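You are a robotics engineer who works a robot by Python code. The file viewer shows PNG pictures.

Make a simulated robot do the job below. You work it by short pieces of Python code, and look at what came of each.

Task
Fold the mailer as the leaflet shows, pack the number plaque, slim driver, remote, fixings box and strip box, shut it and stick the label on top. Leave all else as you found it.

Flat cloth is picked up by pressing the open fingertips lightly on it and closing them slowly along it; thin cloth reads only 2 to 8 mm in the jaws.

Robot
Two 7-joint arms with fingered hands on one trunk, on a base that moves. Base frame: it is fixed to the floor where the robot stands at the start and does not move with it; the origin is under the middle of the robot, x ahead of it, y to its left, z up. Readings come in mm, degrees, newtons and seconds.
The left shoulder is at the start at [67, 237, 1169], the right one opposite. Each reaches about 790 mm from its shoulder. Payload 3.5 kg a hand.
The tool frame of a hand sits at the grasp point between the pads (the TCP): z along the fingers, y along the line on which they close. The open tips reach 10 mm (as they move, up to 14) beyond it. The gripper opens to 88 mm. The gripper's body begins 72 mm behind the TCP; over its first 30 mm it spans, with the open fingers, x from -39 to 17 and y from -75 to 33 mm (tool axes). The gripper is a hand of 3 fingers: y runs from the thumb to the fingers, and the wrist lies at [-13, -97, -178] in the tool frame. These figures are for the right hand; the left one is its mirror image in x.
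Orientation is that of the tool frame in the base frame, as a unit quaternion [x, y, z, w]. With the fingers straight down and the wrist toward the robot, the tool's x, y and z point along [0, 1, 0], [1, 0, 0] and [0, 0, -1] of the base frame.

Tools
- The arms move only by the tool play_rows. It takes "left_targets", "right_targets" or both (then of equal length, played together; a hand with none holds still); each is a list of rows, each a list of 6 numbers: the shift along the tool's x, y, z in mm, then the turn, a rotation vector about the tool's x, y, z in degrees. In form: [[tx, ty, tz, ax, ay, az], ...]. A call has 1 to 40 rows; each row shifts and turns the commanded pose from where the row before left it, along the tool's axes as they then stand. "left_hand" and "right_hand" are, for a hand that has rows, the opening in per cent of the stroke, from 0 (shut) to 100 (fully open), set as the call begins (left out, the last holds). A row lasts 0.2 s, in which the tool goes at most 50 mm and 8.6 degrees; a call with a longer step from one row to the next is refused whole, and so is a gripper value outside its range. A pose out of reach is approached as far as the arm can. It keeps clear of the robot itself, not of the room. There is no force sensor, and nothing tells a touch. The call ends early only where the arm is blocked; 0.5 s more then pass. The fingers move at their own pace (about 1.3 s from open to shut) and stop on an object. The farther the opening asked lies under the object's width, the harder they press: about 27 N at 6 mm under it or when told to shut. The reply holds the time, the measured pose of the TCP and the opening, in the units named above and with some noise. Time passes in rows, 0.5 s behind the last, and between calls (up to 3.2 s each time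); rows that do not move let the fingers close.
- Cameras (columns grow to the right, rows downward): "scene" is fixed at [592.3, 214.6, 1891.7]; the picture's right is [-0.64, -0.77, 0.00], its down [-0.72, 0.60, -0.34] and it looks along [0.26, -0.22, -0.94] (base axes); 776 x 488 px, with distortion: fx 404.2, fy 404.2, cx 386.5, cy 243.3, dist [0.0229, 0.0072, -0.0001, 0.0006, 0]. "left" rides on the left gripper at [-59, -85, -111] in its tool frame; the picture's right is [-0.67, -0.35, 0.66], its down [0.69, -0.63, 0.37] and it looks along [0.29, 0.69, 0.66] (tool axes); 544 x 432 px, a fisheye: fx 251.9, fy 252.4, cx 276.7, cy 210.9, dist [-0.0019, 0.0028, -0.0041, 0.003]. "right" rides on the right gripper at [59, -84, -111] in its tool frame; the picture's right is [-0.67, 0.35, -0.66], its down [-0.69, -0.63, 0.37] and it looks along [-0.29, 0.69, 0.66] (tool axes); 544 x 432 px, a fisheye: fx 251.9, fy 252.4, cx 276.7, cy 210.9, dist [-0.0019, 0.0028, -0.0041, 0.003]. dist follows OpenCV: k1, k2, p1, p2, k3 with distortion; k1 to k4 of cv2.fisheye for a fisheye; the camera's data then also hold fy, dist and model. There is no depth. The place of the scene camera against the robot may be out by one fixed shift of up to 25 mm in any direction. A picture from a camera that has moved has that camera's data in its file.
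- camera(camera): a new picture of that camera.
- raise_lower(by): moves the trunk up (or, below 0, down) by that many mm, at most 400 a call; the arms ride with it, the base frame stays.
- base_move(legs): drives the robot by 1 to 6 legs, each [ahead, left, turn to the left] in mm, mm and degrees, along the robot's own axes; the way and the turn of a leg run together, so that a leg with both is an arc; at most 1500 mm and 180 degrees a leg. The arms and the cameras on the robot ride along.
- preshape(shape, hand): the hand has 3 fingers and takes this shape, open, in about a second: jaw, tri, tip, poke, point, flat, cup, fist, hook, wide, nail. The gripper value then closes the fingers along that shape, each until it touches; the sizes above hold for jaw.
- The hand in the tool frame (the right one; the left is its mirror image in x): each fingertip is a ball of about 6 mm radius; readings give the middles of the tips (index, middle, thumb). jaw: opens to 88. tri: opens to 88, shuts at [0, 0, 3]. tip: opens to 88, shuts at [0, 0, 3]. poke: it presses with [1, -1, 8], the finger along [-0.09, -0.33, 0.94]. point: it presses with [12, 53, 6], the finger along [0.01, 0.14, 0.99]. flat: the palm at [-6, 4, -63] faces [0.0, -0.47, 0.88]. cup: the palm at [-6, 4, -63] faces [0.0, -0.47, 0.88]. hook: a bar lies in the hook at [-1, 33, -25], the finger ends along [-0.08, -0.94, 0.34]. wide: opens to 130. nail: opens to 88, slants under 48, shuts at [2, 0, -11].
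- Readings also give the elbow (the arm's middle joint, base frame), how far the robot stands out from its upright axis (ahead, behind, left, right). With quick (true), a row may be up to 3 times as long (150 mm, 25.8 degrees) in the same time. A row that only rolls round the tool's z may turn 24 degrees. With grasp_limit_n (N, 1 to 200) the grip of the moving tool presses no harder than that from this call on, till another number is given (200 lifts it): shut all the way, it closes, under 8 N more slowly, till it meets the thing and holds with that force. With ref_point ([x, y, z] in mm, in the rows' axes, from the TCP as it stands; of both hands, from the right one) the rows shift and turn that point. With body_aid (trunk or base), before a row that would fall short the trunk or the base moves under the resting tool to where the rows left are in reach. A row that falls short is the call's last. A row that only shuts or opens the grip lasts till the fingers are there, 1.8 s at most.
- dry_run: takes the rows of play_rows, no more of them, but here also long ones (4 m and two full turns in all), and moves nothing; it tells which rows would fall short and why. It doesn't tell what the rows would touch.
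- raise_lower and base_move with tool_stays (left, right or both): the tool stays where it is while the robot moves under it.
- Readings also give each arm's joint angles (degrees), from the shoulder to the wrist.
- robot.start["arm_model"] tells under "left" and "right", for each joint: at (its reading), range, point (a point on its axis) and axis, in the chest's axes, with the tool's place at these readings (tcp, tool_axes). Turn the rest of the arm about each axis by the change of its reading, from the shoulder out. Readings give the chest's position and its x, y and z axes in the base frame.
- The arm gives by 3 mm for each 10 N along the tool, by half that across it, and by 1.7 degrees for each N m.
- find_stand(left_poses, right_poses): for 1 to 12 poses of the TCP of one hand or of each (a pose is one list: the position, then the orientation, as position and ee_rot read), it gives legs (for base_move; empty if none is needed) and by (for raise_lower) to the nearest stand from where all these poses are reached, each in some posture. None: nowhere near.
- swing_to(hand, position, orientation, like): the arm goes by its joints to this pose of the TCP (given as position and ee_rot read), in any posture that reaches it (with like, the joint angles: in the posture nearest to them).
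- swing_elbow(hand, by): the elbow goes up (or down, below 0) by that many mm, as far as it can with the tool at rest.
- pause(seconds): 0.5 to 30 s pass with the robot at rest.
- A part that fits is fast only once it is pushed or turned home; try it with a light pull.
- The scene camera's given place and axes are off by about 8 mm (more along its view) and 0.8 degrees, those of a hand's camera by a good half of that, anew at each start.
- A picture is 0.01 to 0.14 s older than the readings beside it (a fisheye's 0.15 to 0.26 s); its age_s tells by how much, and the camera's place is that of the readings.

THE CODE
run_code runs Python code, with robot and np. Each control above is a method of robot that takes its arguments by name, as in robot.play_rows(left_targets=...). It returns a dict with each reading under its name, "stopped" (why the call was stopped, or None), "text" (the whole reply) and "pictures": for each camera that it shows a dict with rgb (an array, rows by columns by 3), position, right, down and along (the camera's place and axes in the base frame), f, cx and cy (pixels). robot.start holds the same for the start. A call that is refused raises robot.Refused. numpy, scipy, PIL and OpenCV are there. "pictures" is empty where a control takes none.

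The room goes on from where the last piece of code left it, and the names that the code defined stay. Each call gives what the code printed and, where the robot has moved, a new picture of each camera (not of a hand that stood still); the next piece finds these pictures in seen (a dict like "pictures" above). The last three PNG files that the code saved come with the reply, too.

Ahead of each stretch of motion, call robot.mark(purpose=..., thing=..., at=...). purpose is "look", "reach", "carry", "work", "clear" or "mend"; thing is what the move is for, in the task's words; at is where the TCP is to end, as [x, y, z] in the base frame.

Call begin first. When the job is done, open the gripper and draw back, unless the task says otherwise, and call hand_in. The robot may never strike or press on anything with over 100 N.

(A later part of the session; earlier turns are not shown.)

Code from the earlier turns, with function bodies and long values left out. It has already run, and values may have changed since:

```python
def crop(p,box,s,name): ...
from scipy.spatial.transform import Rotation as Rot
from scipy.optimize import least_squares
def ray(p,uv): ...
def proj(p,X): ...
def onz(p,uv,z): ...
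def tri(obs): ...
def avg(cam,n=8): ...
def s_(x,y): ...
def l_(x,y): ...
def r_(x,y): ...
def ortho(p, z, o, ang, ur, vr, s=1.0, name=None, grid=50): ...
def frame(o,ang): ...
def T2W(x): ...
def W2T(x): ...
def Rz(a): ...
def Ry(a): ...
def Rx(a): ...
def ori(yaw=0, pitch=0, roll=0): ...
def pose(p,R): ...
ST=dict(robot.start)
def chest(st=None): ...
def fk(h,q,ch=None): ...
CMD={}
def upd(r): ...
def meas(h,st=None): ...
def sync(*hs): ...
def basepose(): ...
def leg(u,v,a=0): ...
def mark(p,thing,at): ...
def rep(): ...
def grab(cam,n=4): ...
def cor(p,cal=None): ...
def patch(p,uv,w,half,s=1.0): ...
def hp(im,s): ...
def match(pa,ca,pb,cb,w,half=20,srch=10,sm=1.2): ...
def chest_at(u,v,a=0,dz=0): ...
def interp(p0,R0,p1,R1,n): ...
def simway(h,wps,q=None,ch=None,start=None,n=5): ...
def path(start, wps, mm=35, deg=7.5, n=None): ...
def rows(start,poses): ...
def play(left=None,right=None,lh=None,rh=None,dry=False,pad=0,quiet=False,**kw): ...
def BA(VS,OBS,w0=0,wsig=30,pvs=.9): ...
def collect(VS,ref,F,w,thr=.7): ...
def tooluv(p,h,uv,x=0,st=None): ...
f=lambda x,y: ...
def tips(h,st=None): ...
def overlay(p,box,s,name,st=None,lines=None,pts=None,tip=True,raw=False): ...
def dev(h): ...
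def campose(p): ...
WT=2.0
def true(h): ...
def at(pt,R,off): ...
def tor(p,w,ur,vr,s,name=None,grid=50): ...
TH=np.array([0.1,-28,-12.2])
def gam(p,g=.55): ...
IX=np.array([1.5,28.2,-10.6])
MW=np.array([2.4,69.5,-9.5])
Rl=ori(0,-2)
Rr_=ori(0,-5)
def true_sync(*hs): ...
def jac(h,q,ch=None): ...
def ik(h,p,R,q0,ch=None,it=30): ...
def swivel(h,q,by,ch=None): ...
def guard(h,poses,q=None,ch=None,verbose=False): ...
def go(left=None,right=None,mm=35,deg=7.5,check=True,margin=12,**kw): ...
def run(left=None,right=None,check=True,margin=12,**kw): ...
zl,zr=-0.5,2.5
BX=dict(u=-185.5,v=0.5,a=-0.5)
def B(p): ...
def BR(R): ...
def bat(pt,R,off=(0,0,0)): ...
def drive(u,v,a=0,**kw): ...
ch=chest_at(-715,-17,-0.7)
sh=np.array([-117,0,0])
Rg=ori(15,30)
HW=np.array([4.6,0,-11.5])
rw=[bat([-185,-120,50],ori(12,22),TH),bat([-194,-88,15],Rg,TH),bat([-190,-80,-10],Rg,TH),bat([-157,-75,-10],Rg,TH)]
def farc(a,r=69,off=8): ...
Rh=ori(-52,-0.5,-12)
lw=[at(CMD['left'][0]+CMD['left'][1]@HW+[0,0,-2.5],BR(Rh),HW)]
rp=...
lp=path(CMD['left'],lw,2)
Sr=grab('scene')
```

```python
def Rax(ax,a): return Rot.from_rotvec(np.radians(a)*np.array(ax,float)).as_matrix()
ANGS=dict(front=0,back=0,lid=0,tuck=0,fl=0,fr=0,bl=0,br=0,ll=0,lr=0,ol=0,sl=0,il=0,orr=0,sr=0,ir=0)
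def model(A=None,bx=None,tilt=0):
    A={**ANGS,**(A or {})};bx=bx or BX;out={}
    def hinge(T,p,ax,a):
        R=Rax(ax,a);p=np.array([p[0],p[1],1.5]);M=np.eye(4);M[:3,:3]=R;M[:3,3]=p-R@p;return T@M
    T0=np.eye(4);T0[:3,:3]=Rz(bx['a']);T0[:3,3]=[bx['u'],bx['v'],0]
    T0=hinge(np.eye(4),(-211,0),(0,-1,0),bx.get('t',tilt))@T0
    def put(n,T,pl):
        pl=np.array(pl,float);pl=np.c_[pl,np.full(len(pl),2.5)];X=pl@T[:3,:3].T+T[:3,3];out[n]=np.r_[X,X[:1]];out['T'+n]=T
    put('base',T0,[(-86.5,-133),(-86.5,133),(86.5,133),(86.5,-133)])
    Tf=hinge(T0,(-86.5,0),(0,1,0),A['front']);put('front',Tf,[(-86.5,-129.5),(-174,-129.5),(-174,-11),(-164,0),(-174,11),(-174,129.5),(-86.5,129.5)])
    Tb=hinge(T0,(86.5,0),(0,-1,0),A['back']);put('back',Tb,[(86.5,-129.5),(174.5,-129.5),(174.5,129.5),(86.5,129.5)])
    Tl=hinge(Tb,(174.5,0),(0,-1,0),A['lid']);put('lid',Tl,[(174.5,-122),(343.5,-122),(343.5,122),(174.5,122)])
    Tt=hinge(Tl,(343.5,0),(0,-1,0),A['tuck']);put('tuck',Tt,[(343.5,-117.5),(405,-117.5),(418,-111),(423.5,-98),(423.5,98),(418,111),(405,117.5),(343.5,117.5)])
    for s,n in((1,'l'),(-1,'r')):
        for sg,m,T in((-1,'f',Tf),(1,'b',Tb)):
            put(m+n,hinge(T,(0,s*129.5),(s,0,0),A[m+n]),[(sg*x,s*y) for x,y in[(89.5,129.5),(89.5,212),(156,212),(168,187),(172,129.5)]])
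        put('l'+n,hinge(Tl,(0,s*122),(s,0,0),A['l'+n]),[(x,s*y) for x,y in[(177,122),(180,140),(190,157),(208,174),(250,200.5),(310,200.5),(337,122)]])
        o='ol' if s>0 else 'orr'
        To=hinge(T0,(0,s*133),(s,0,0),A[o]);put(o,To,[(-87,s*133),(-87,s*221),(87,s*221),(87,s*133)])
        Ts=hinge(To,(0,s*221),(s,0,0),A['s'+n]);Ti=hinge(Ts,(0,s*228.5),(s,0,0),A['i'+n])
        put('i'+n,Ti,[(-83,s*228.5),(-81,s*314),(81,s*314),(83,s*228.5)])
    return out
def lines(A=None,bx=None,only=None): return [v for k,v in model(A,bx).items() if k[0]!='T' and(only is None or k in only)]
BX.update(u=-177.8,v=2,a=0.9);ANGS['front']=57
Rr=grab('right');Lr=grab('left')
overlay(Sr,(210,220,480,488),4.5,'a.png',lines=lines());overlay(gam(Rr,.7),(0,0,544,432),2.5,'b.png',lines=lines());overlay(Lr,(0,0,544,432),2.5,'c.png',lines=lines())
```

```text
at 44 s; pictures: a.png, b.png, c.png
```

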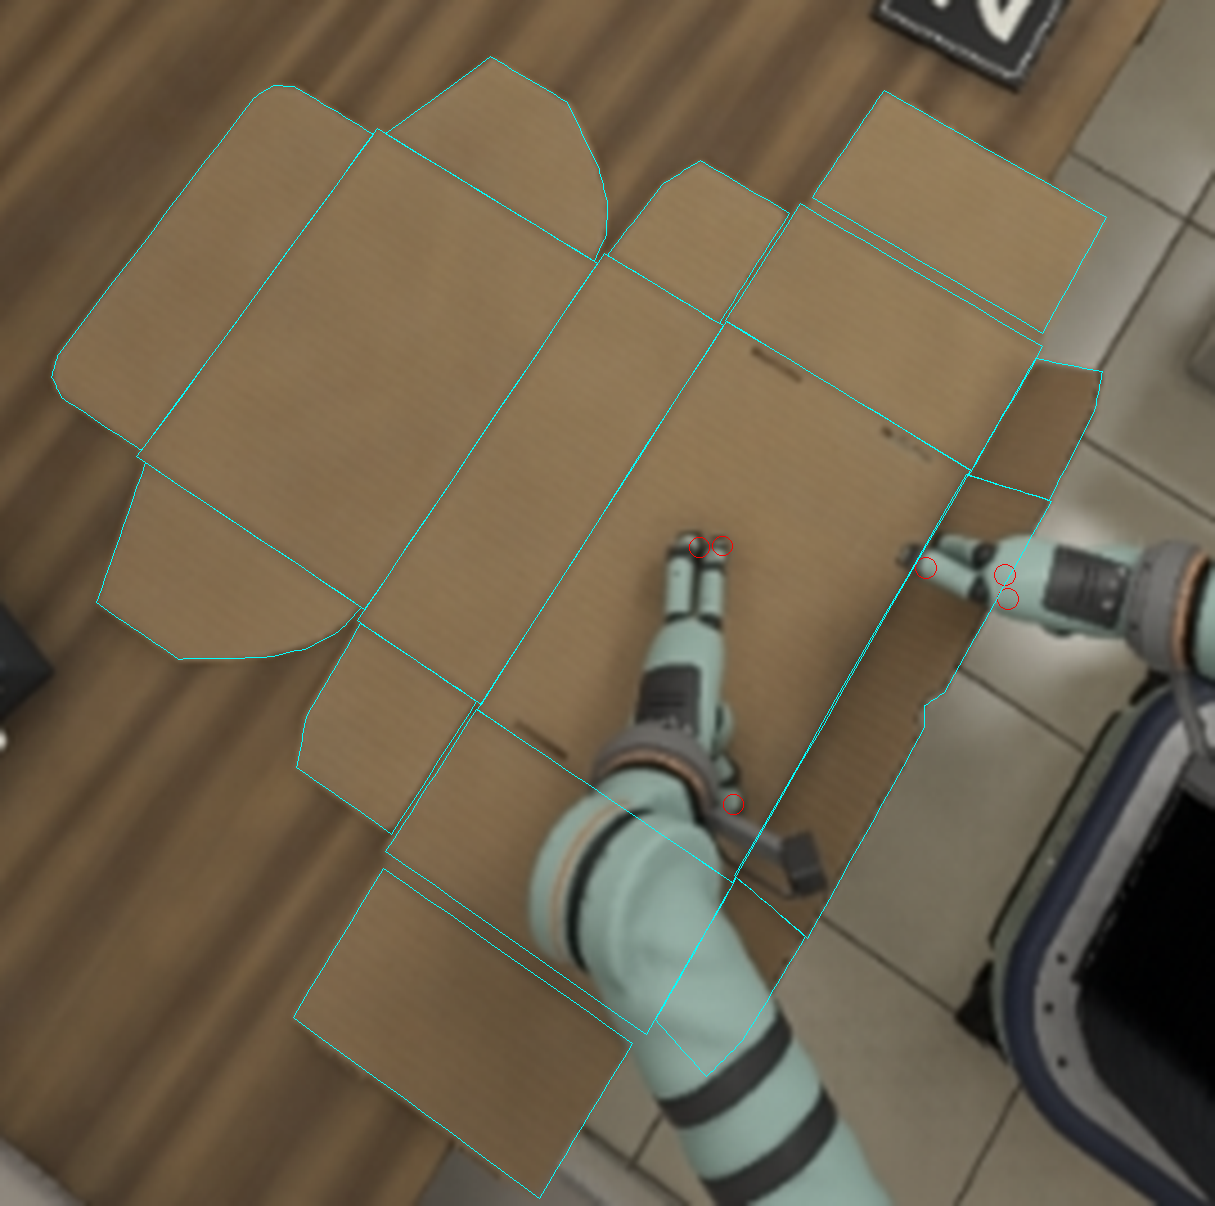

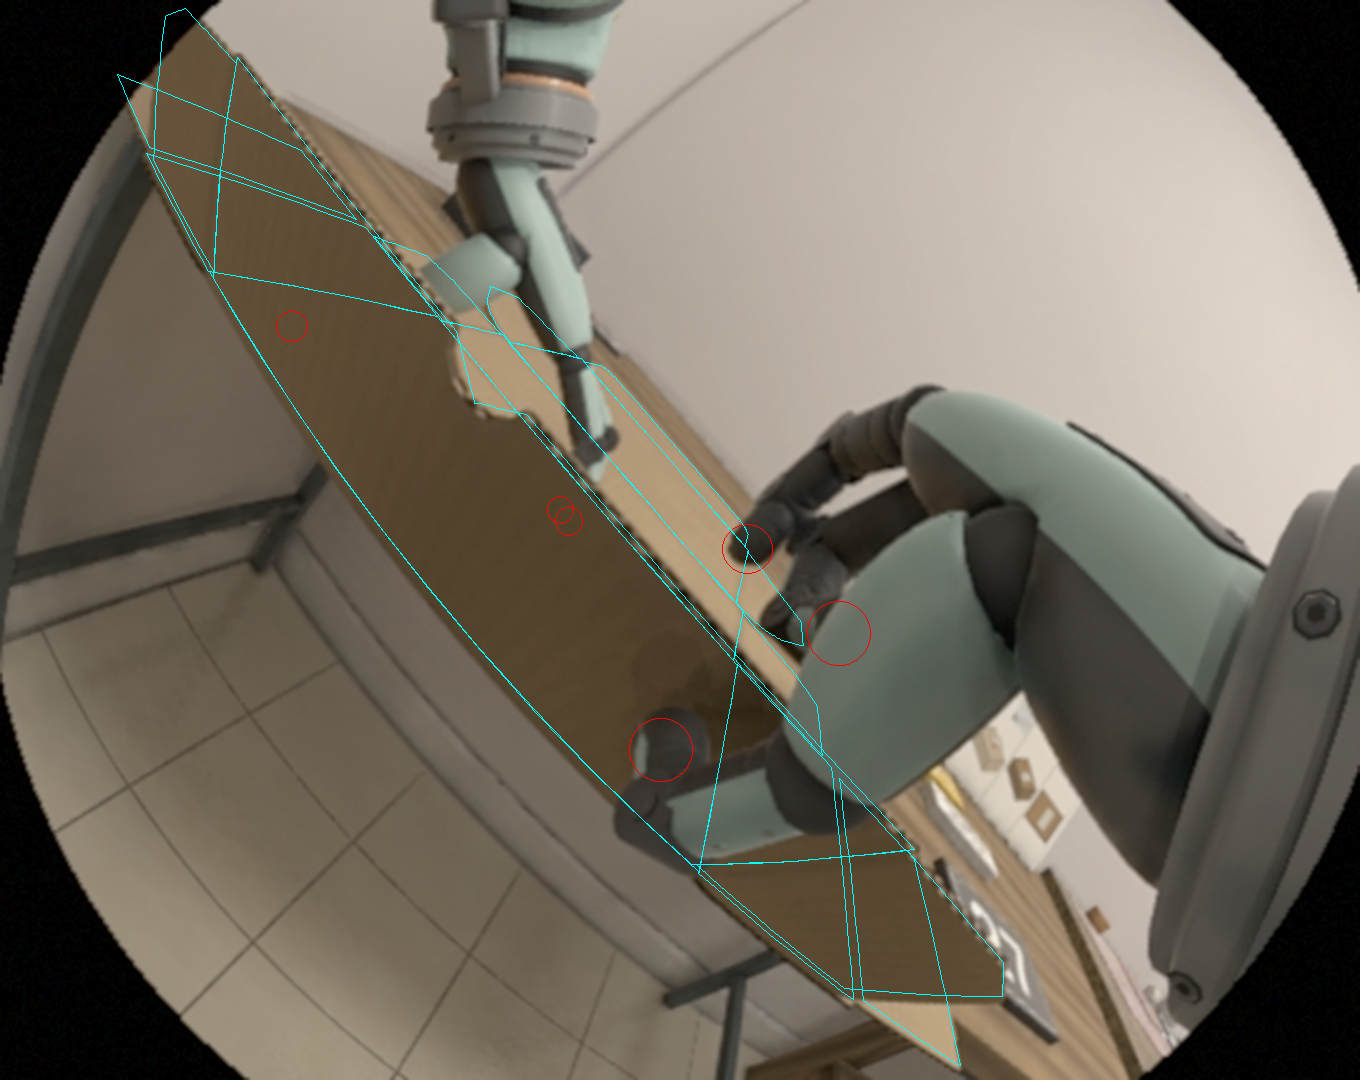

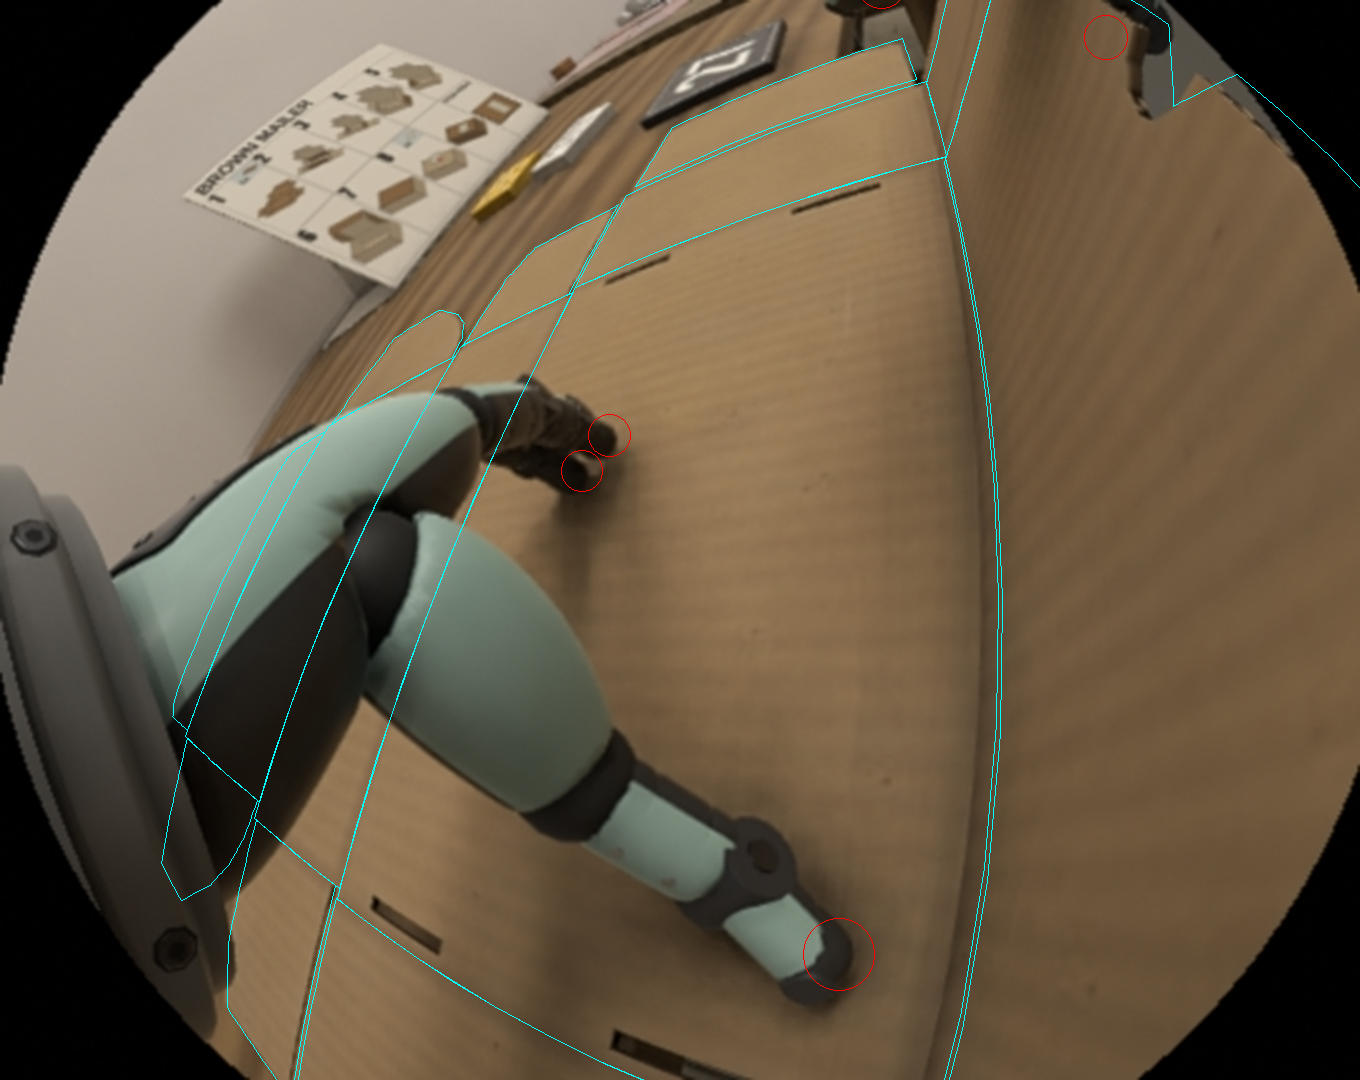

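```python
ch=chest_at(-585,-19,-0.7);sh=np.array([132,0,0])
Re=ori(55,36)
ent=bat([185,-250,22],Re,TH)
rw=[bat([-148,-85,75],ori(18,28),TH),bat([-130,-150,105],ori(28,25),TH),bat([-20,-235,70],ori(48,30),TH),(ent[0]-sh,ent[1])]
_,q=guard('right',path(CMD['right'],rw))
_,q=guard('right',[ent],q=q,ch=ch)
def lidarc(th,r=140,v=-162,n=-8,yaw=55,pitch=36):
    Rt=Rax((0,-1,0),th);return bat(np.array([86.5,0,1.5])+Rt@np.array([r,v,n]),Rt@ori(yaw,pitch),TH)
arc=[lidarc(t,yaw=np.interp(t,[0,30,100,140],[55,55,90,95]),pitch=np.interp(t,[0,30,100,140],[36,36,55,62])) for t in range(5,141,5)]
qq=q
for i in range(0,28,4): _,qq=guard('right',arc[i:i+4],q=qq,ch=ch)
def tilted(pose,t):
    Rt=Rax((0,-1,0),t);c=np.array([-211,0,0.]);return (c+Rt@(pose[0]-c),Rt@pose[1])
ql=ST['left_joint angles']
for s in np.linspace(0,1,6)[1:]: ql=ik('left',*CMD['left'],ql,chest_at(-717+132*s,-19,-.7))[0]
guard('left',[CMD['left']],q=ql,ch=ch);guard('left',[tilted(CMD['left'],t) for t in range(0,28,3)],q=ql,ch=ch);
```

```text
right clear {'block': -39, 'wall': 526, 'table': 296, 'lim': 12} e 0.001 end q [  74.   49. -112.   56.   37.   51.   27.] elbow [-403. -409.  313.] wrist [-196. -379.  115.]
right clear {'block': 146, 'wall': 751, 'table': 245, 'lim': 34} e 0.000 end q [  76.   50. -112.   60.   37.   50.   27.] elbow [-272. -417.  310.] wrist [ -64. -379.  116.]
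right clear {'block': 133, 'wall': 663, 'table': 203, 'lim': 38} e 0.000 end q [ 70.  43. -95.  61.  45.  43.   1.] elbow [-268. -389.  272.] wrist [ -57. -291.  103.]
right clear {'block': 103, 'wall': 663, 'table': 204, 'lim': 55} e 0.000 end q [ 64.  49. -87.  70.  37.  52. -22.] elbow [-289. -420.  266.] wrist [ -81. -301.  108.]
right clear {'block': 95, 'wall': 678, 'table': 209, 'lim': 60} e 0.000 end q [ 63.  53. -85.  75.  20.  66. -38.] elbow [-301. -439.  273.] wrist [ -93. -318.  116.]
right clear {'block': 93, 'wall': 694, 'table': 220, 'lim': 61} e 0.000 end q [ 62.  58. -84.  82.   5.  71. -54.] elbow [-314. -460.  286.] wrist [-111. -329.  131.]
right clear {'block': 94, 'wall': 704, 'table': 238, 'lim': 50} e 0.000 end q [ 62.  65. -85.  93.  -5.  65. -67.] elbow [-333. -483.  303.] wrist [-143. -335.  147.]
right clear {'block': 80, 'wall': 708, 'table': 256, 'lim': 43} e 0.000 end q [ 55.  68. -82. 100. -11.  59. -85.] elbow [-357. -498.  293.] wrist [-183. -337.  131.]
right clear {'block': 55, 'wall': 709, 'table': 250, 'lim': 40} e 0.000 end q [  47.   68.  -80.  103.  -17.   51. -102.] elbow [-379. -506.  273.] wrist [-221. -337.  103.]
left clear {'block': 705, 'wall': 66, 'table': 184, 'lim': 30} e 0.000 end q [ 16.  18. -22. 114.  71. -96.  18.] elbow [-455.  299.   76.] wrist [-225.  150.  162.]
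left clear {'block': 703, 'wall': 66, 'table': 184, 'lim': 21} e 0.000 end q [  2.  17. -25. 123.  44. -68.  -7.] elbow [-533.  297.   65.] wrist [-297.  150.  138.]
at 44 s; pictures: none, as the robot has not moved
```

```python
def family(h,pose,ch=None,n=40,seed=0):
    rng=np.random.default_rng(seed);out=[]
    for k in range(n):
        q0=np.array([rng.uniform(0,70),rng.uniform(0,50),rng.uniform(-70,30),rng.uniform(40,120),rng.uniform(-150,150),rng.uniform(-150,150),rng.uniform(-150,150)])
        q,e,el,wr=ik(h,*pose,q0,ch,60)
        if e<2e-3: out.append((q,el))
    return out
def setswivel(h,pose,q,v_el,ch=None):
    q=ik(h,*pose,q,ch,80)[0];best=(1e9,q)
    for _ in range(150):
        _,_,pp,J=jac(h,q,ch);n=np.linalg.svd(J)[2][-1];v=W2T(pp[3])[1];dv=W2T(jac(h,q+n*.5,ch)[2][3])[1]-v
        if abs(v-v_el)<best[0]: best=(abs(v-v_el),q)
        if abs(v-v_el)<2.5 or abs(dv)<.005: break
        q=ik(h,*pose,q+n*np.sign(dv*(v_el-v))*1.5,ch)[0]
    return best[1]
def jointway(h,q1,q0=None,ch=None,off=(0,0,0),n=8):
    q0=np.array(ST[h+'_joint angles'] if q0 is None else q0,float)
    for s in np.linspace(0,1,n+1):
        P_,Q_,pp,_=jac(h,q0+(q1-q0)*s,ch);print('  %.2f'%s,'pt',W2T(P_+Q_@np.array(off)).round(),'elbow',W2T(pp[3]).round(),'wrist',W2T(pp[5]).round())
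for q,el in sorted(family('right',ent,ch,30),key=lambda x:(x[0][5]>0,x[1][1])): print(q.round(),el.round())
for ve in(-300,-340):
    q=setswivel('right',ent,[50,20,-20,60,60,-50,10],ve,ch);print('start',q.round());qq=q
    for i in range(0,28,7): _,qq=guard('right',arc[i:i+7],q=qq,ch=ch)
```

```text
[  60.   52.  -77.   60. -161.  -40. -108.] [-306. -438.  260.]
[  60.   52.  -78.   60. -160.  -40. -108.] [-305. -438.  261.]
[ 49.  47. -51.  60. 164. -43. -87.] [-328. -433.  216.]
[  69.   52.  -97.   60. -136.  -44. -120.] [-287. -430.  289.]
[ 41.  38. -27.  59. 136. -53. -71.] [-344. -409.  175.]
[  80.   49. -120.   60. -108.  -53. -129.] [-264. -407.  320.]
[ 39.  33. -16.  59. 125. -59. -65.] [-348. -391.  158.]
[ 39.  17.  12.  59. 103. -79. -57.] [-347. -330.  130.]
[ 40.  11.  24.  59.  95. -87. -56.] [-341. -303.  128.]
[ 43.   6.  35.  59.  88. -94. -55.] [-333. -279.  131.]
[  47.    1.   47.   60.   81. -101.  -56.] [-323. -255.  139.]
[  60.   -6.   78.   60.   62. -115.  -62.] [-291. -214.  176.]
[ 58.  51. -73.  60.  -8.  40.  55.] [-310. -438.  252.]
[ 62.  52. -81.  60.   3.  41.  48.] [-302. -437.  266.]
[ 51.  49. -58.  60. -29.  41.  66.] [-322. -436.  228.]
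[ 45.  44. -42.  60. -51.  46.  76.] [-335. -426.  201.]
[  72.   52. -102.   60.   27.   46.   33.] [-282. -426.  297.]
[ 44.  42. -38.  59. -57.  48.  78.] [-338. -422.  193.]
[  74.   51. -108.   60.   33.   48.   30.] [-276. -421.  305.]
[  78.   50. -116.   60.   41.   51.   25.] [-268. -412.  315.]
[  38.   27.   -6.   59. -100.   66.   83.] [-350. -371.  145.]
[  38.   25.   -2.   59. -104.   69.   82.] [-350. -362.  141.]
[  38.   21.    6.   59. -114.   74.   81.] [-349. -346.  134.]
[  43.    6.   34.   59. -147.   94.   69.] [-334. -282.  130.]
[ 72.  -5. 104.  60. 142. 119.  27.] [-263. -201.  220.]
start [ 41.  10.  25.  59.  94. -88. -56.]
right clear {'block': 171, 'wall': 595, 'table': 107, 'lim': 19} e 0.000 end q [ 39.  -4.  29.  68. 102. -82. -92.] elbow [-358. -232.  112.] wrist [ -78. -296.  107.]
right clear {'block': 154, 'wall': 598, 'table': 115, 'lim': 19} e 0.000 end q [  34.    0.   25.   77.  131. -113. -110.] elbow [-378. -254.   99.] wrist [-101. -324.  123.]
right clear {'block': 131, 'wall': 622, 'table': 125, 'lim': 21} e 0.001 end q [  23.    3.   18.   94.  142. -134. -126.] elbow [-426. -274.   77.] wrist [-153. -335.  144.]
right clear {'block': 134, 'wall': 610, 'table': 165, 'lim': 12} e 0.001 end q [  12.   -4.   21.  102.  143. -151. -155.] elbow [-489. -245.   60.] wrist [-221. -337.  103.]
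start [ 38.  20.   7.  59. 106. -75. -58.]
right clear {'block': 137, 'wall': 637, 'table': 108, 'lim': 28} e 0.000 end q [ 36.   5.  13.  68. 111. -70. -95.] elbow [-365. -273.  107.] wrist [ -78. -296.  107.]
right clear {'block': 116, 'wall': 639, 'table': 117, 'lim': 28} e 0.000 end q [  31.    8.   13.   77.  136. -101. -117.] elbow [-385. -291.   97.] wrist [-101. -324.  123.]
right clear {'block': 95, 'wall': 660, 'table': 131, 'lim': 22} e 0.000 end q [  22.   10.   10.   94.  141. -121. -135.] elbow [-432. -310.   79.] wrist [-153. -335.  144.]
right clear {'block': 98, 'wall': 633, 'table': 171, 'lim': 8} e 0.001 end q [  10.    1.   16.  102.  138. -140. -164.] elbow [-496. -268.   59.] wrist [-221. -337.  103.]
at 44 s; pictures: none, as the robot has not moved
```

```python
def trace(h,poses,q=None,ch=None,every=2):
    q=np.array(ST[h+'_joint angles'] if q is None else q,float)
    for i,(p,R) in enumerate(poses):
        q,e,el,wr=ik(h,p,R,q,ch)
        if i%every==0 or i==len(poses)-1: print('  ',i,p.round(),'q',q.round(),'el',el.round(),'wr',wr.round(),'e %.3f'%e)
    return q
e0=(ent[0]-sh,ent[1])
for rw in([bat([-150,-80,80],ori(15,22),TH),bat([-135,-100,115],ori(15,5),TH),bat([10,-170,90],ori(15,0),TH),bat([55,-235,60],ori(55,5),TH),e0],):
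    P_=path(CMD['right'],rw);q=trace('right',P_);guard('right',P_)
q1=setswivel('right',e0,[38,20,7,59,106,-75,-58],-345);print(q1.round())
up=bat([-150,-90,110],ori(15,20),TH);q0=guard('right',path(CMD['right'],[up]))[1]
jointway('right',q1,q0,off=TH)
```

```text
0 [-296.  -71.   77.] q [ 12.  16. -37. 128.  10. -81.  54.] el [-621. -319.   83.] wr [-445. -127.  203.] e 0.001
   2 [-286.  -88.  100.] q [  19.    7.  -25.  127.   34. -111.   53.] el [-579. -273.   86.] wr [-399. -134.  263.] e 0.000
   4 [-236. -114.   96.] q [  27.    7.  -17.  116.   43. -112.   49.] el [-537. -275.  102.] wr [-335. -156.  268.] e 0.000
   6 [-175. -143.   85.] q [  35.   11.  -12.  102.   46. -104.   42.] el [-498. -291.  125.] wr [-269. -183.  260.] e 0.000
   8 [-133. -167.   74.] q [ 40.  16. -10.  89.  52. -94.  30.] el [-471. -310.  147.] wr [-220. -216.  250.] e 0.000
   10 [-120. -184.   64.] q [ 42.  21.  -9.  81.  64. -87.   8.] el [-463. -331.  160.] wr [-197. -257.  237.] e 0.000
   12 [-108. -202.   54.] q [ 45.  23.  -8.  69.  78. -85. -15.] el [-448. -339.  178.] wr [-167. -295.  224.] e 0.000
   14 [-103. -212.   44.] q [ 43.  22.  -2.  64.  87. -81. -33.] el [-456. -342.  171.] wr [-170. -333.  193.] e 0.000
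   16 [-104. -218.   34.] q [ 39.  20.   6.  60.  98. -76. -52.] el [-475. -337.  152.] wr [-189. -366.  143.] e 0.000
   17 [-104. -220.   29.] q [ 38.  18.  11.  56. 105. -77. -61.] el [-478. -331.  148.] wr [-196. -379.  115.] e 0.000
right clear {'block': 66, 'wall': 499, 'table': 224, 'lim': 15} e 0.001 end q [ 38.  18.  11.  56. 105. -77. -61.] elbow [-478. -331.  148.] wrist [-196. -379.  115.]
[ 38.  21.   5.  55. 109. -73. -62.]
right clear {'block': 83, 'wall': 502, 'table': 333, 'lim': 11} e 0.000 end q [ 14.  13. -33. 132.  20. -93.  53.] elbow [-607. -307.   83.] wrist [-440. -136.  242.]
  0.00 pt [-326.  -90.  110.] elbow [-607. -307.   83.] wrist [-440. -136.  242.]
  0.12 pt [-302. -104.   72.] elbow [-589. -312.   88.] wrist [-394. -148.  220.]
  0.25 pt [-278. -122.   42.] elbow [-572. -317.   94.] wrist [-350. -169.  200.]
  0.38 pt [-255. -141.   20.] elbow [-555. -322.  101.] wrist [-309. -197.  182.]
  0.50 pt [-231. -161.    6.] elbow [-538. -327.  109.] wrist [-274. -230.  167.]
  0.62 pt [-206. -180.    1.] elbow [-522. -331.  119.] wrist [-244. -267.  153.]
  0.75 pt [-180. -199.    2.] elbow [-507. -335.  129.] wrist [-222. -306.  140.]
  0.88 pt [-151. -220.    9.] elbow [-493. -340.  139.] wrist [-206. -344.  128.]
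  1.00 pt [-121. -245.   22.] elbow [-479. -343.  151.] wrist [-196. -379.  115.]
at 44 s; pictures: none, as the robot has not moved
```

```python
mark('reach','mailer lid (side flap)',ent[0])
rw=[bat([-152,-78,80],ori(15,22),TH),bat([-135,-100,115],ori(15,5),TH),bat([10,-170,90],ori(18,0),TH),bat([52,-235,60],ori(55,8),TH),e0]
r=go(right=rw,mm=38,deg=8,quiet=True)
pl=meas('left')
drive(-585,-19,-0.7,tool_stays='left');true_sync('right');rep()
print('left moved',(meas('left')[0]-pl[0]).round(1))
Sr=grab('scene');Rr=grab('right');overlay(Sr,(210,180,500,488),4,'a.png',lines=lines());overlay(gam(Rr,.7),(0,0,544,432),2.5,'b.png',lines=lines())
```

```text
right clear {'block': 65, 'wall': 498, 'table': 226, 'lim': 15} e 0.001 end q [ 38.  18.  10.  56. 105. -77. -61.] elbow [-478. -332.  148.] wrist [-196. -379.  115.]
dry 16 rows ok
t 51.7 stopped None base [-585.2  -20.9   -0.4] chest z 1161.7
left [-206.1   43.2   -4.9]  err [-0.6 -1.2  4.9] rot [-1.3 -1.2  0.3] w 129.6 wide elbow [-470.  297.   91.] q [ 14.  17. -22. 113.  68. -92.  14.]
    tips [[-5.1, 70.7, -12.2], [10.2, 71.3, -12.5], [0.3, -70.4, -12.6]] -> [[-164.7, -13.7, 9.6], [-152.4, -5.0, 6.8], [-247.5, 100.6, 5.9]]
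right [  24.5 -219.2   29.6]  err [-0.3 -0.5  0.5] rot [0. 0. 0.] w 44.2 nail elbow [-352. -341.  148.] q [ 37.  20.   6.  58. 108. -74. -61.]
    tips [[1.1, 27.4, -11.8], [-7.2, -3.4, -40.8], [0.2, -29.2, -11.6]] -> [[31.9, -206.0, 55.3], [15.6, -245.5, 60.6], [7.4, -244.5, 21.8]]
left moved [-2.   1.2 -1.3]
at 52 s; pictures: scene, right, left, a.png, b.png
```

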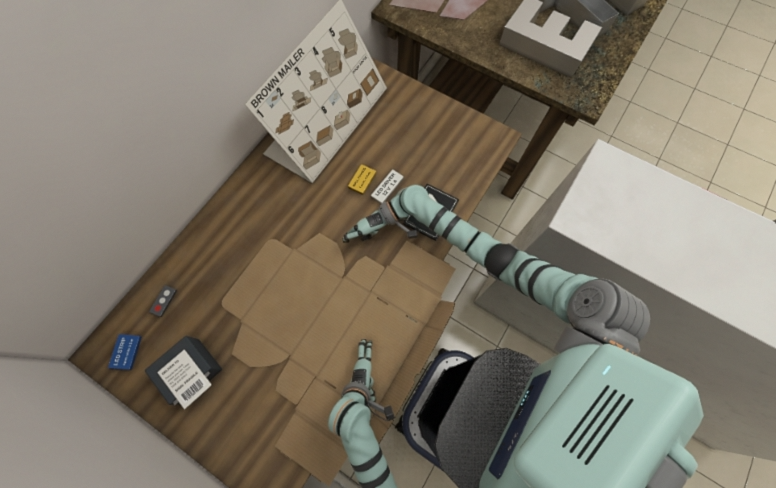

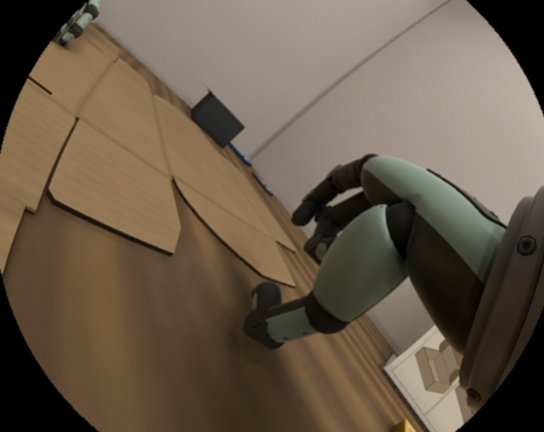

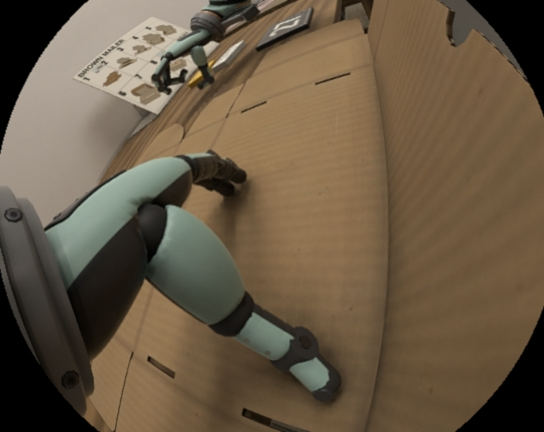

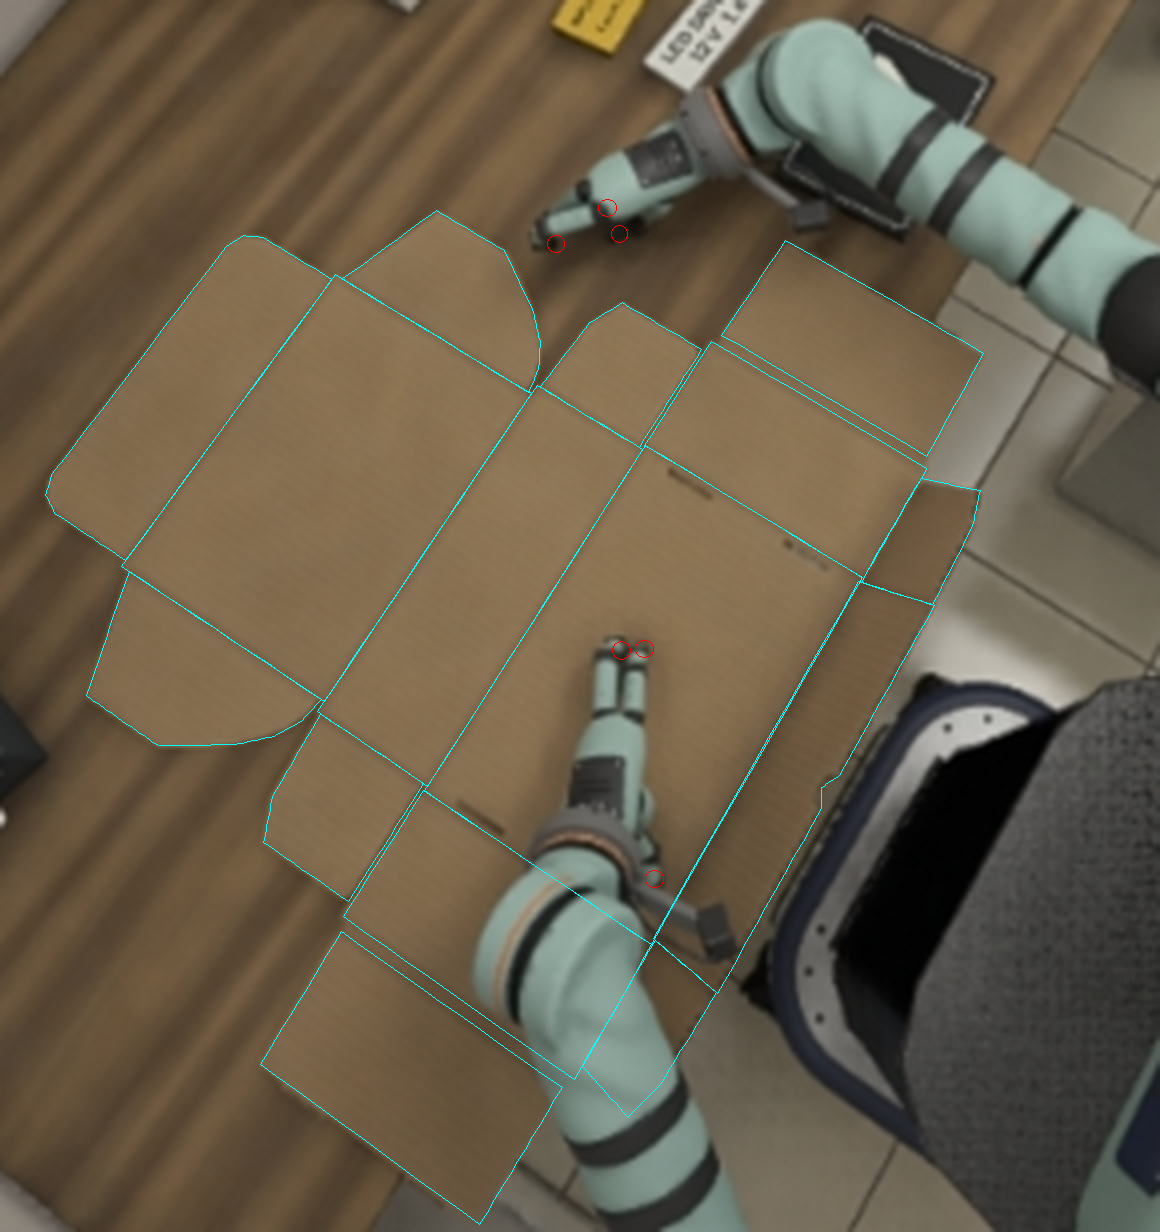

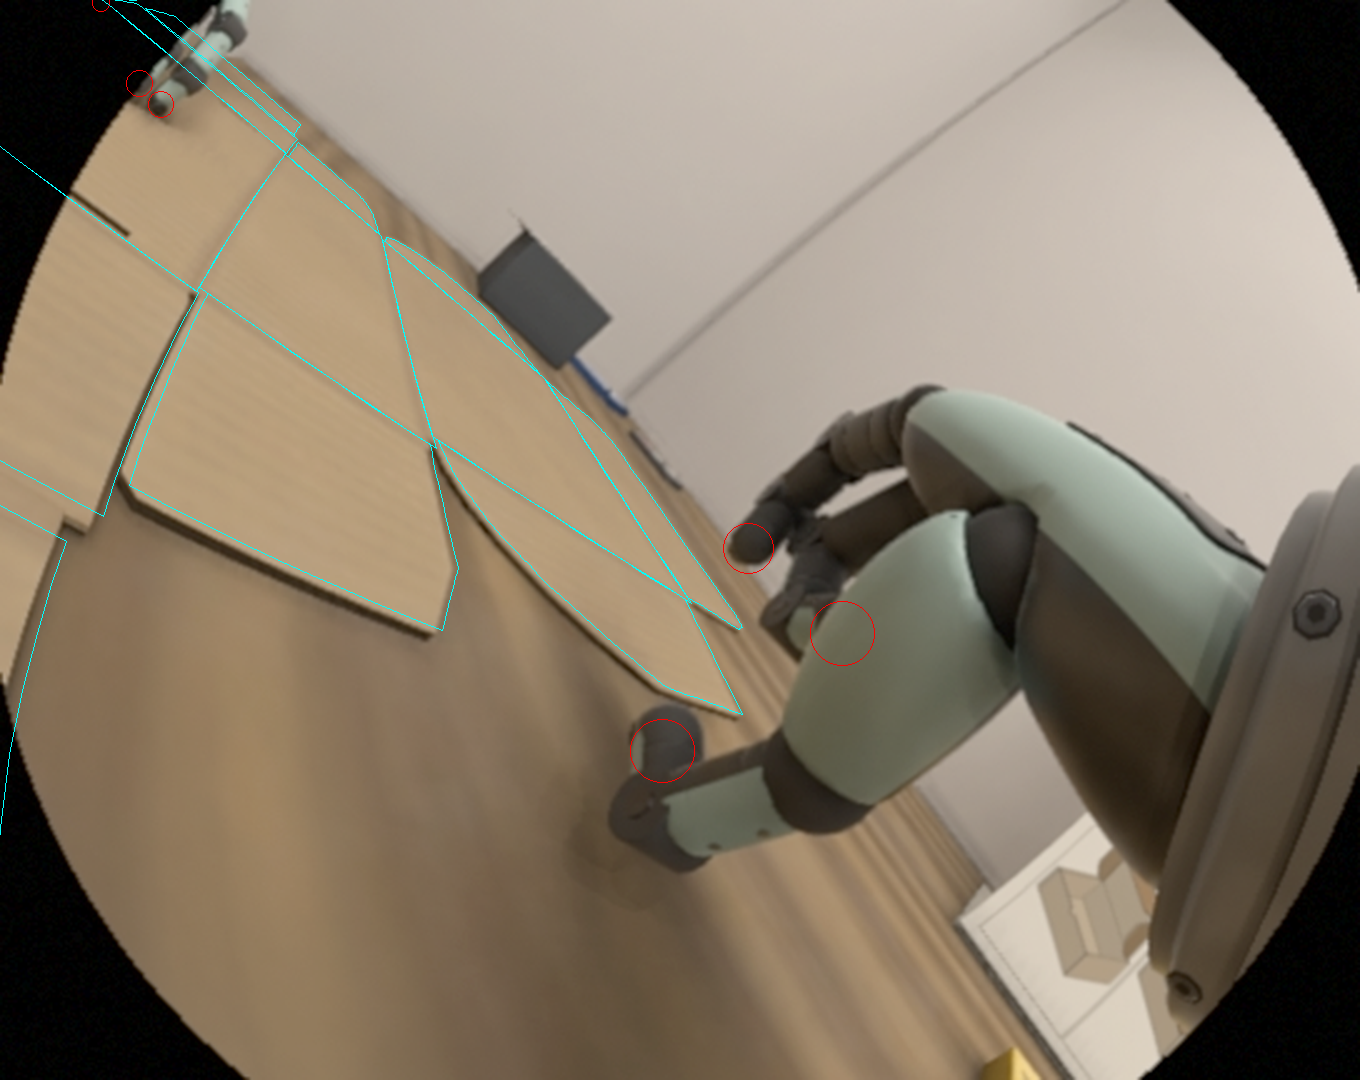

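```python
LH0=(CMD['left'][0]+[-.5,0,1.0],CMD['left'][1])
mark('work','mailer (rock it over the table edge)',tilted(LH0,20)[0])
r=run(left=[tilted(LH0,t) for t in (2,5,9,13,17,20)])
Sr=grab('scene');Rr=grab('right');Lr=grab('left')
bx=dict(BX,t=20)
overlay(Sr,(210,180,500,488),4,'a.png',lines=lines(dict(back=-25),bx));overlay(gam(Rr,.7),(0,0,544,432),2.5,'b.png',lines=lines(dict(back=-25),bx))
```

```text
left clear {'block': 699, 'wall': 71, 'table': 201, 'lim': 25} e 0.000 end q [  4.  16. -24. 119.  49. -74.  -3.] elbow [-521.  292.   81.] wrist [-281.  150.  149.]
dry 6 rows ok
t 53.3 stopped None base [-585.3  -20.9   -0.4] chest z 1161.6
left [-203.2   43.1   -0.3]  err [ 0.1 -1.4  6.3] rot [-0.8 -0.9 -0. ] w 129.5 wide elbow [-523.  291.   84.] q [  4.  16. -24. 120.  49. -73.  -3.]
    tips [[-5.1, 70.7, -12.2], [10.2, 71.2, -11.5], [-2.0, -71.9, -12.9]] -> [[-169.0, -14.0, 26.8], [-156.4, -5.3, 27.4], [-248.6, 100.3, -3.8]]
right [  24.6 -218.9   29.6]  err [-0.2 -0.1  0.5] rot [0. 0. 0.] w 44.2 nail elbow [-352. -341.  148.] q [ 37.  20.   6.  58. 108. -74. -61.]
    tips [[1.1, 27.4, -11.8], [-7.2, -3.4, -40.8], [0.2, -29.2, -11.6]] -> [[32.1, -205.6, 55.3], [15.7, -245.1, 60.6], [7.6, -244.1, 21.8]]
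at 53 s; pictures: scene, left, a.png, b.png
```

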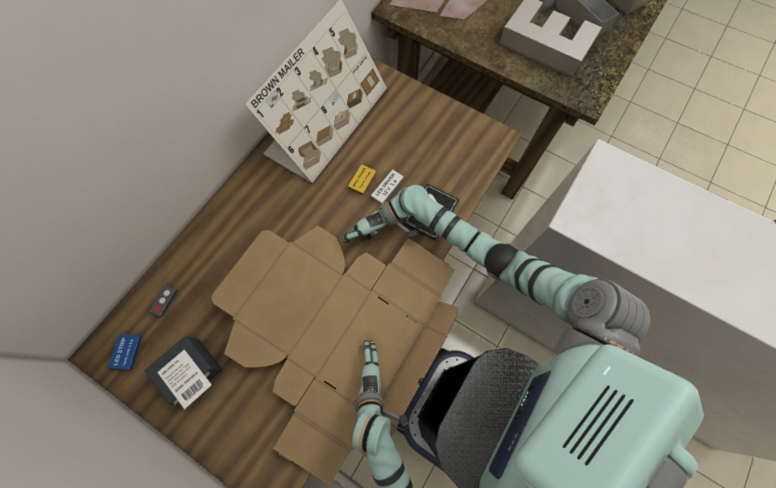

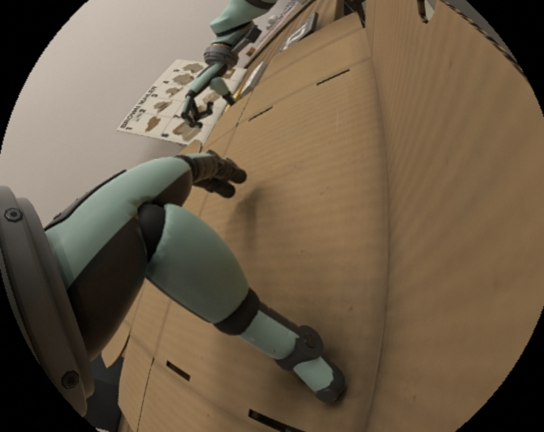

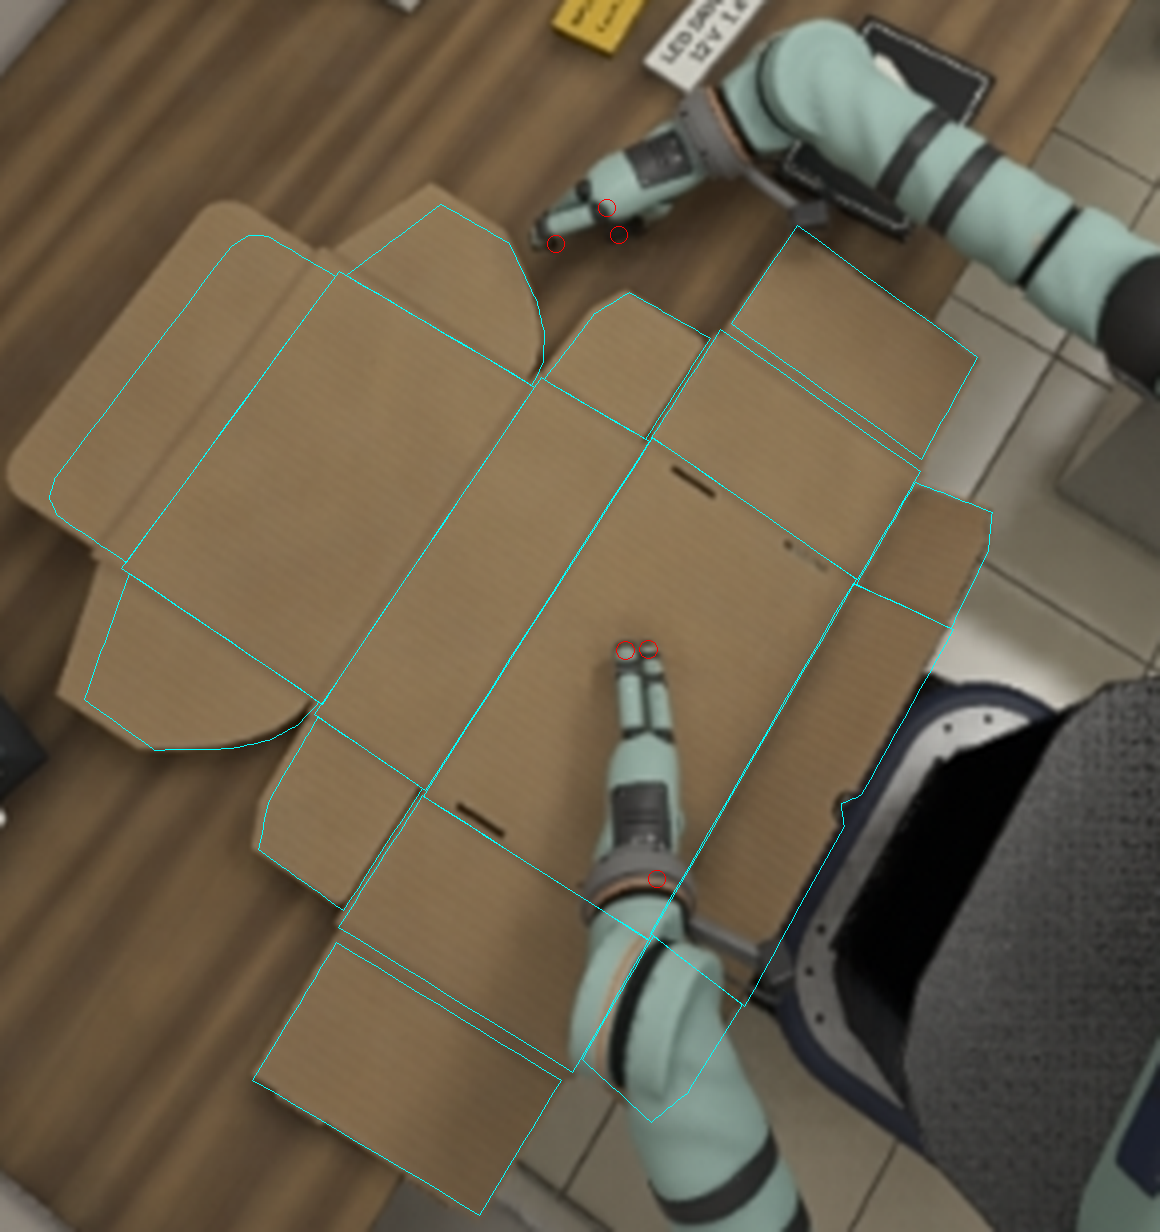

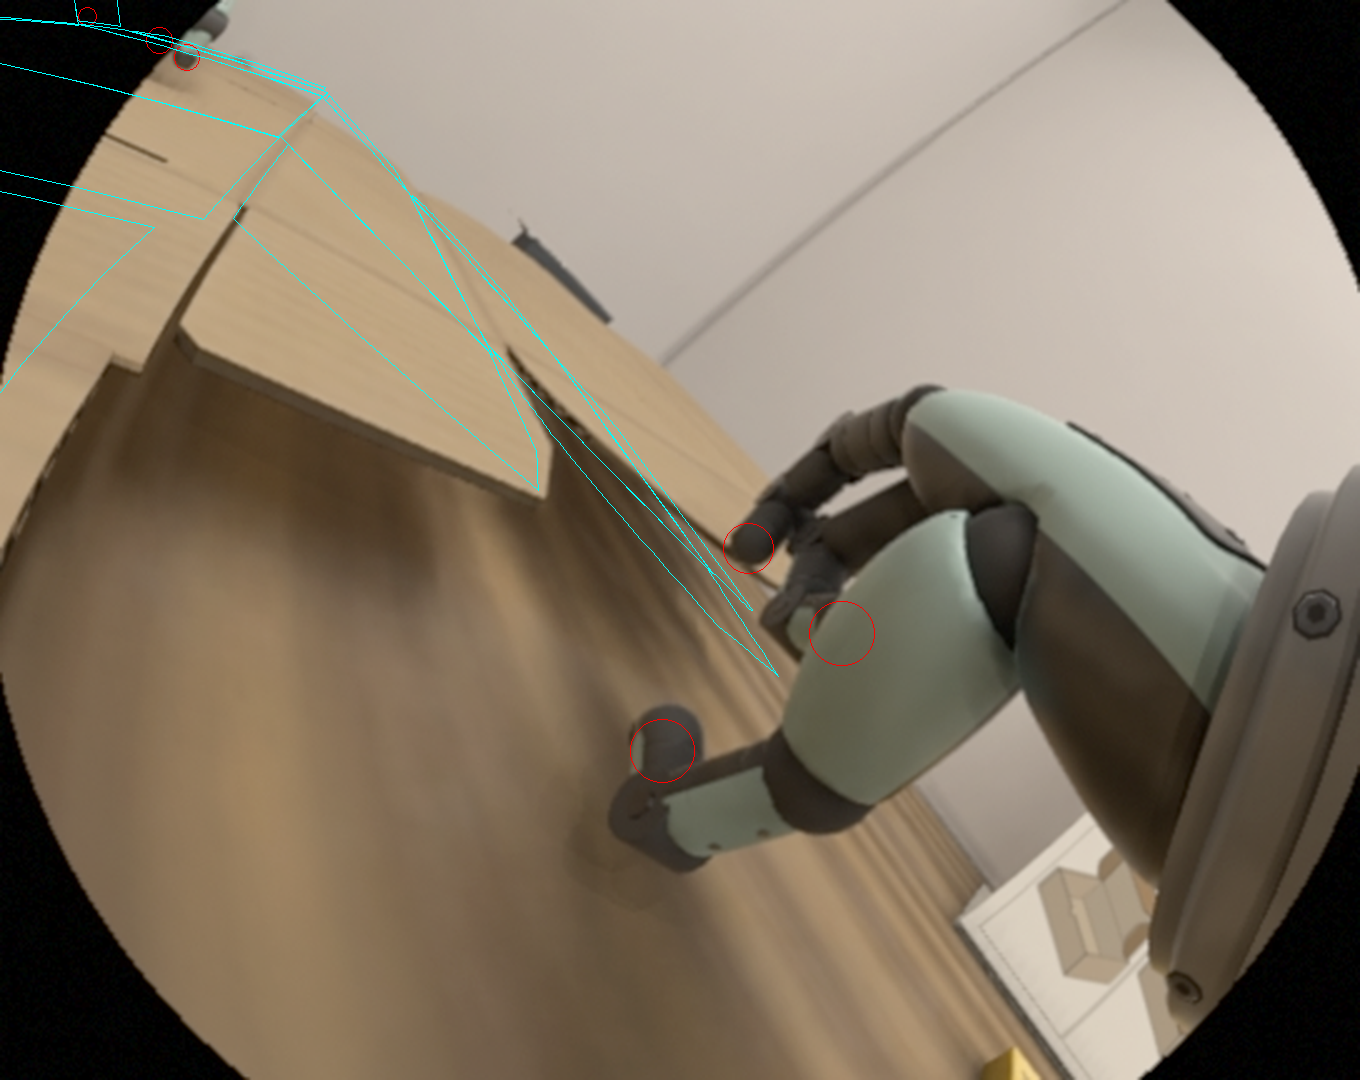

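```python
def mp(M,panel,xy,z=2.5): T=M['T'+panel];return T[:3,:3]@np.array([xy[0],xy[1],z])+T[:3,3]
def px(box,s): return lambda x,y:np.array([box[0]+x/s-.5,box[1]+y/s-.5])
def fit(obs,keys,A0=None,bx0=None,apply=True):
    A0={**ANGS,**(A0 or {})};bx0={'t':0,**BX,**(bx0 or {})}
    def un(x):
        A=dict(A0);b=dict(bx0)
        for k,v in zip(keys,x): (b if k in b else A)[k]=v
        return A,b
    def res(x):
        M=model(*un(x));return np.concatenate([proj(cor(p),T2W(mp(M,pan,xy)))[0]-uv for p,pan,xy,uv in obs]+[(x-x0)*.01])
    x0=np.array([{**A0,**bx0}[k] for k in keys],float);s=least_squares(res,x0,loss='soft_l1')
    print({k:round(float(v),1) for k,v in zip(keys,s.x)},'res',np.round(s.fun[:2*len(obs)],1))
    A,b=un(s.x)
    if apply: ANGS.update(A);BX.update(b)
    return A,b
fs=px((210,180),4);fr=px((0,0),2.5)
obs=[(Rr,'br',(156,-212),fr(545,490)),(Rr,'br',(168,-187),fr(555,440)),(Rr,'lid',(175.5,-122),fr(510,348)),(Rr,'orr',(87,-221),fr(143,362)),
(Sr,'lid',(343.5,-122),fs(325,247)),(Sr,'lid',(343.5,122),fs(92,553)),(Sr,'lr',(310,-200.5),fs(430,183)),(Sr,'ll',(310,200.5),fs(57,693)),(Sr,'ir',(81,-314),fs(795,235)),(Sr,'il',(81,314),fs(256,1079)),
(Sr,'base',(46,-124.5),fs(693,482)),(Sr,'base',(46,124.5),fs(481,820)),(Sr,'front',(-164,0),fs(834,803))]
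A,b=fit(obs,['u','v','a','t','back','lid','orr','ol','front'],dict(back=-5),dict(t=15),apply=False)
M=model(A,b);print(M['lr'].round())
overlay(Sr,(200,180,500,488),3.5,'a.png',lines=lines(A,b));overlay(gam(Rr,.7),(0,0,544,432),2.5,'b.png',lines=lines(A,b))
```

```text
{'u': -178.6, 'v': 3.3, 'a': 0.6, 't': 12.0, 'back': -2.5, 'lid': 0.4, 'orr': -1.2, 'ol': 4.7, 'front': 57.4} res [ 0.8  0.3 -0.5  0.3 -0.8 -4.2 -0.  -0.  -0.4  0.   0.3  0.4  0.3 -0.  -0.1 -0.1 -0.7 -0.1 -1.6 -0.2 -0.3  0.8  0.2 -0.8  0.2 -0.2]
[[  -4. -117.   43.]
 [  -1. -135.   43.]
 [   9. -152.   45.]
 [  27. -169.   48.]
 [  68. -195.   55.]
 [ 127. -194.   66.]
 [ 153. -115.   70.]
 [  -4. -117.   43.]]
at 53 s; pictures: a.png, b.png
```

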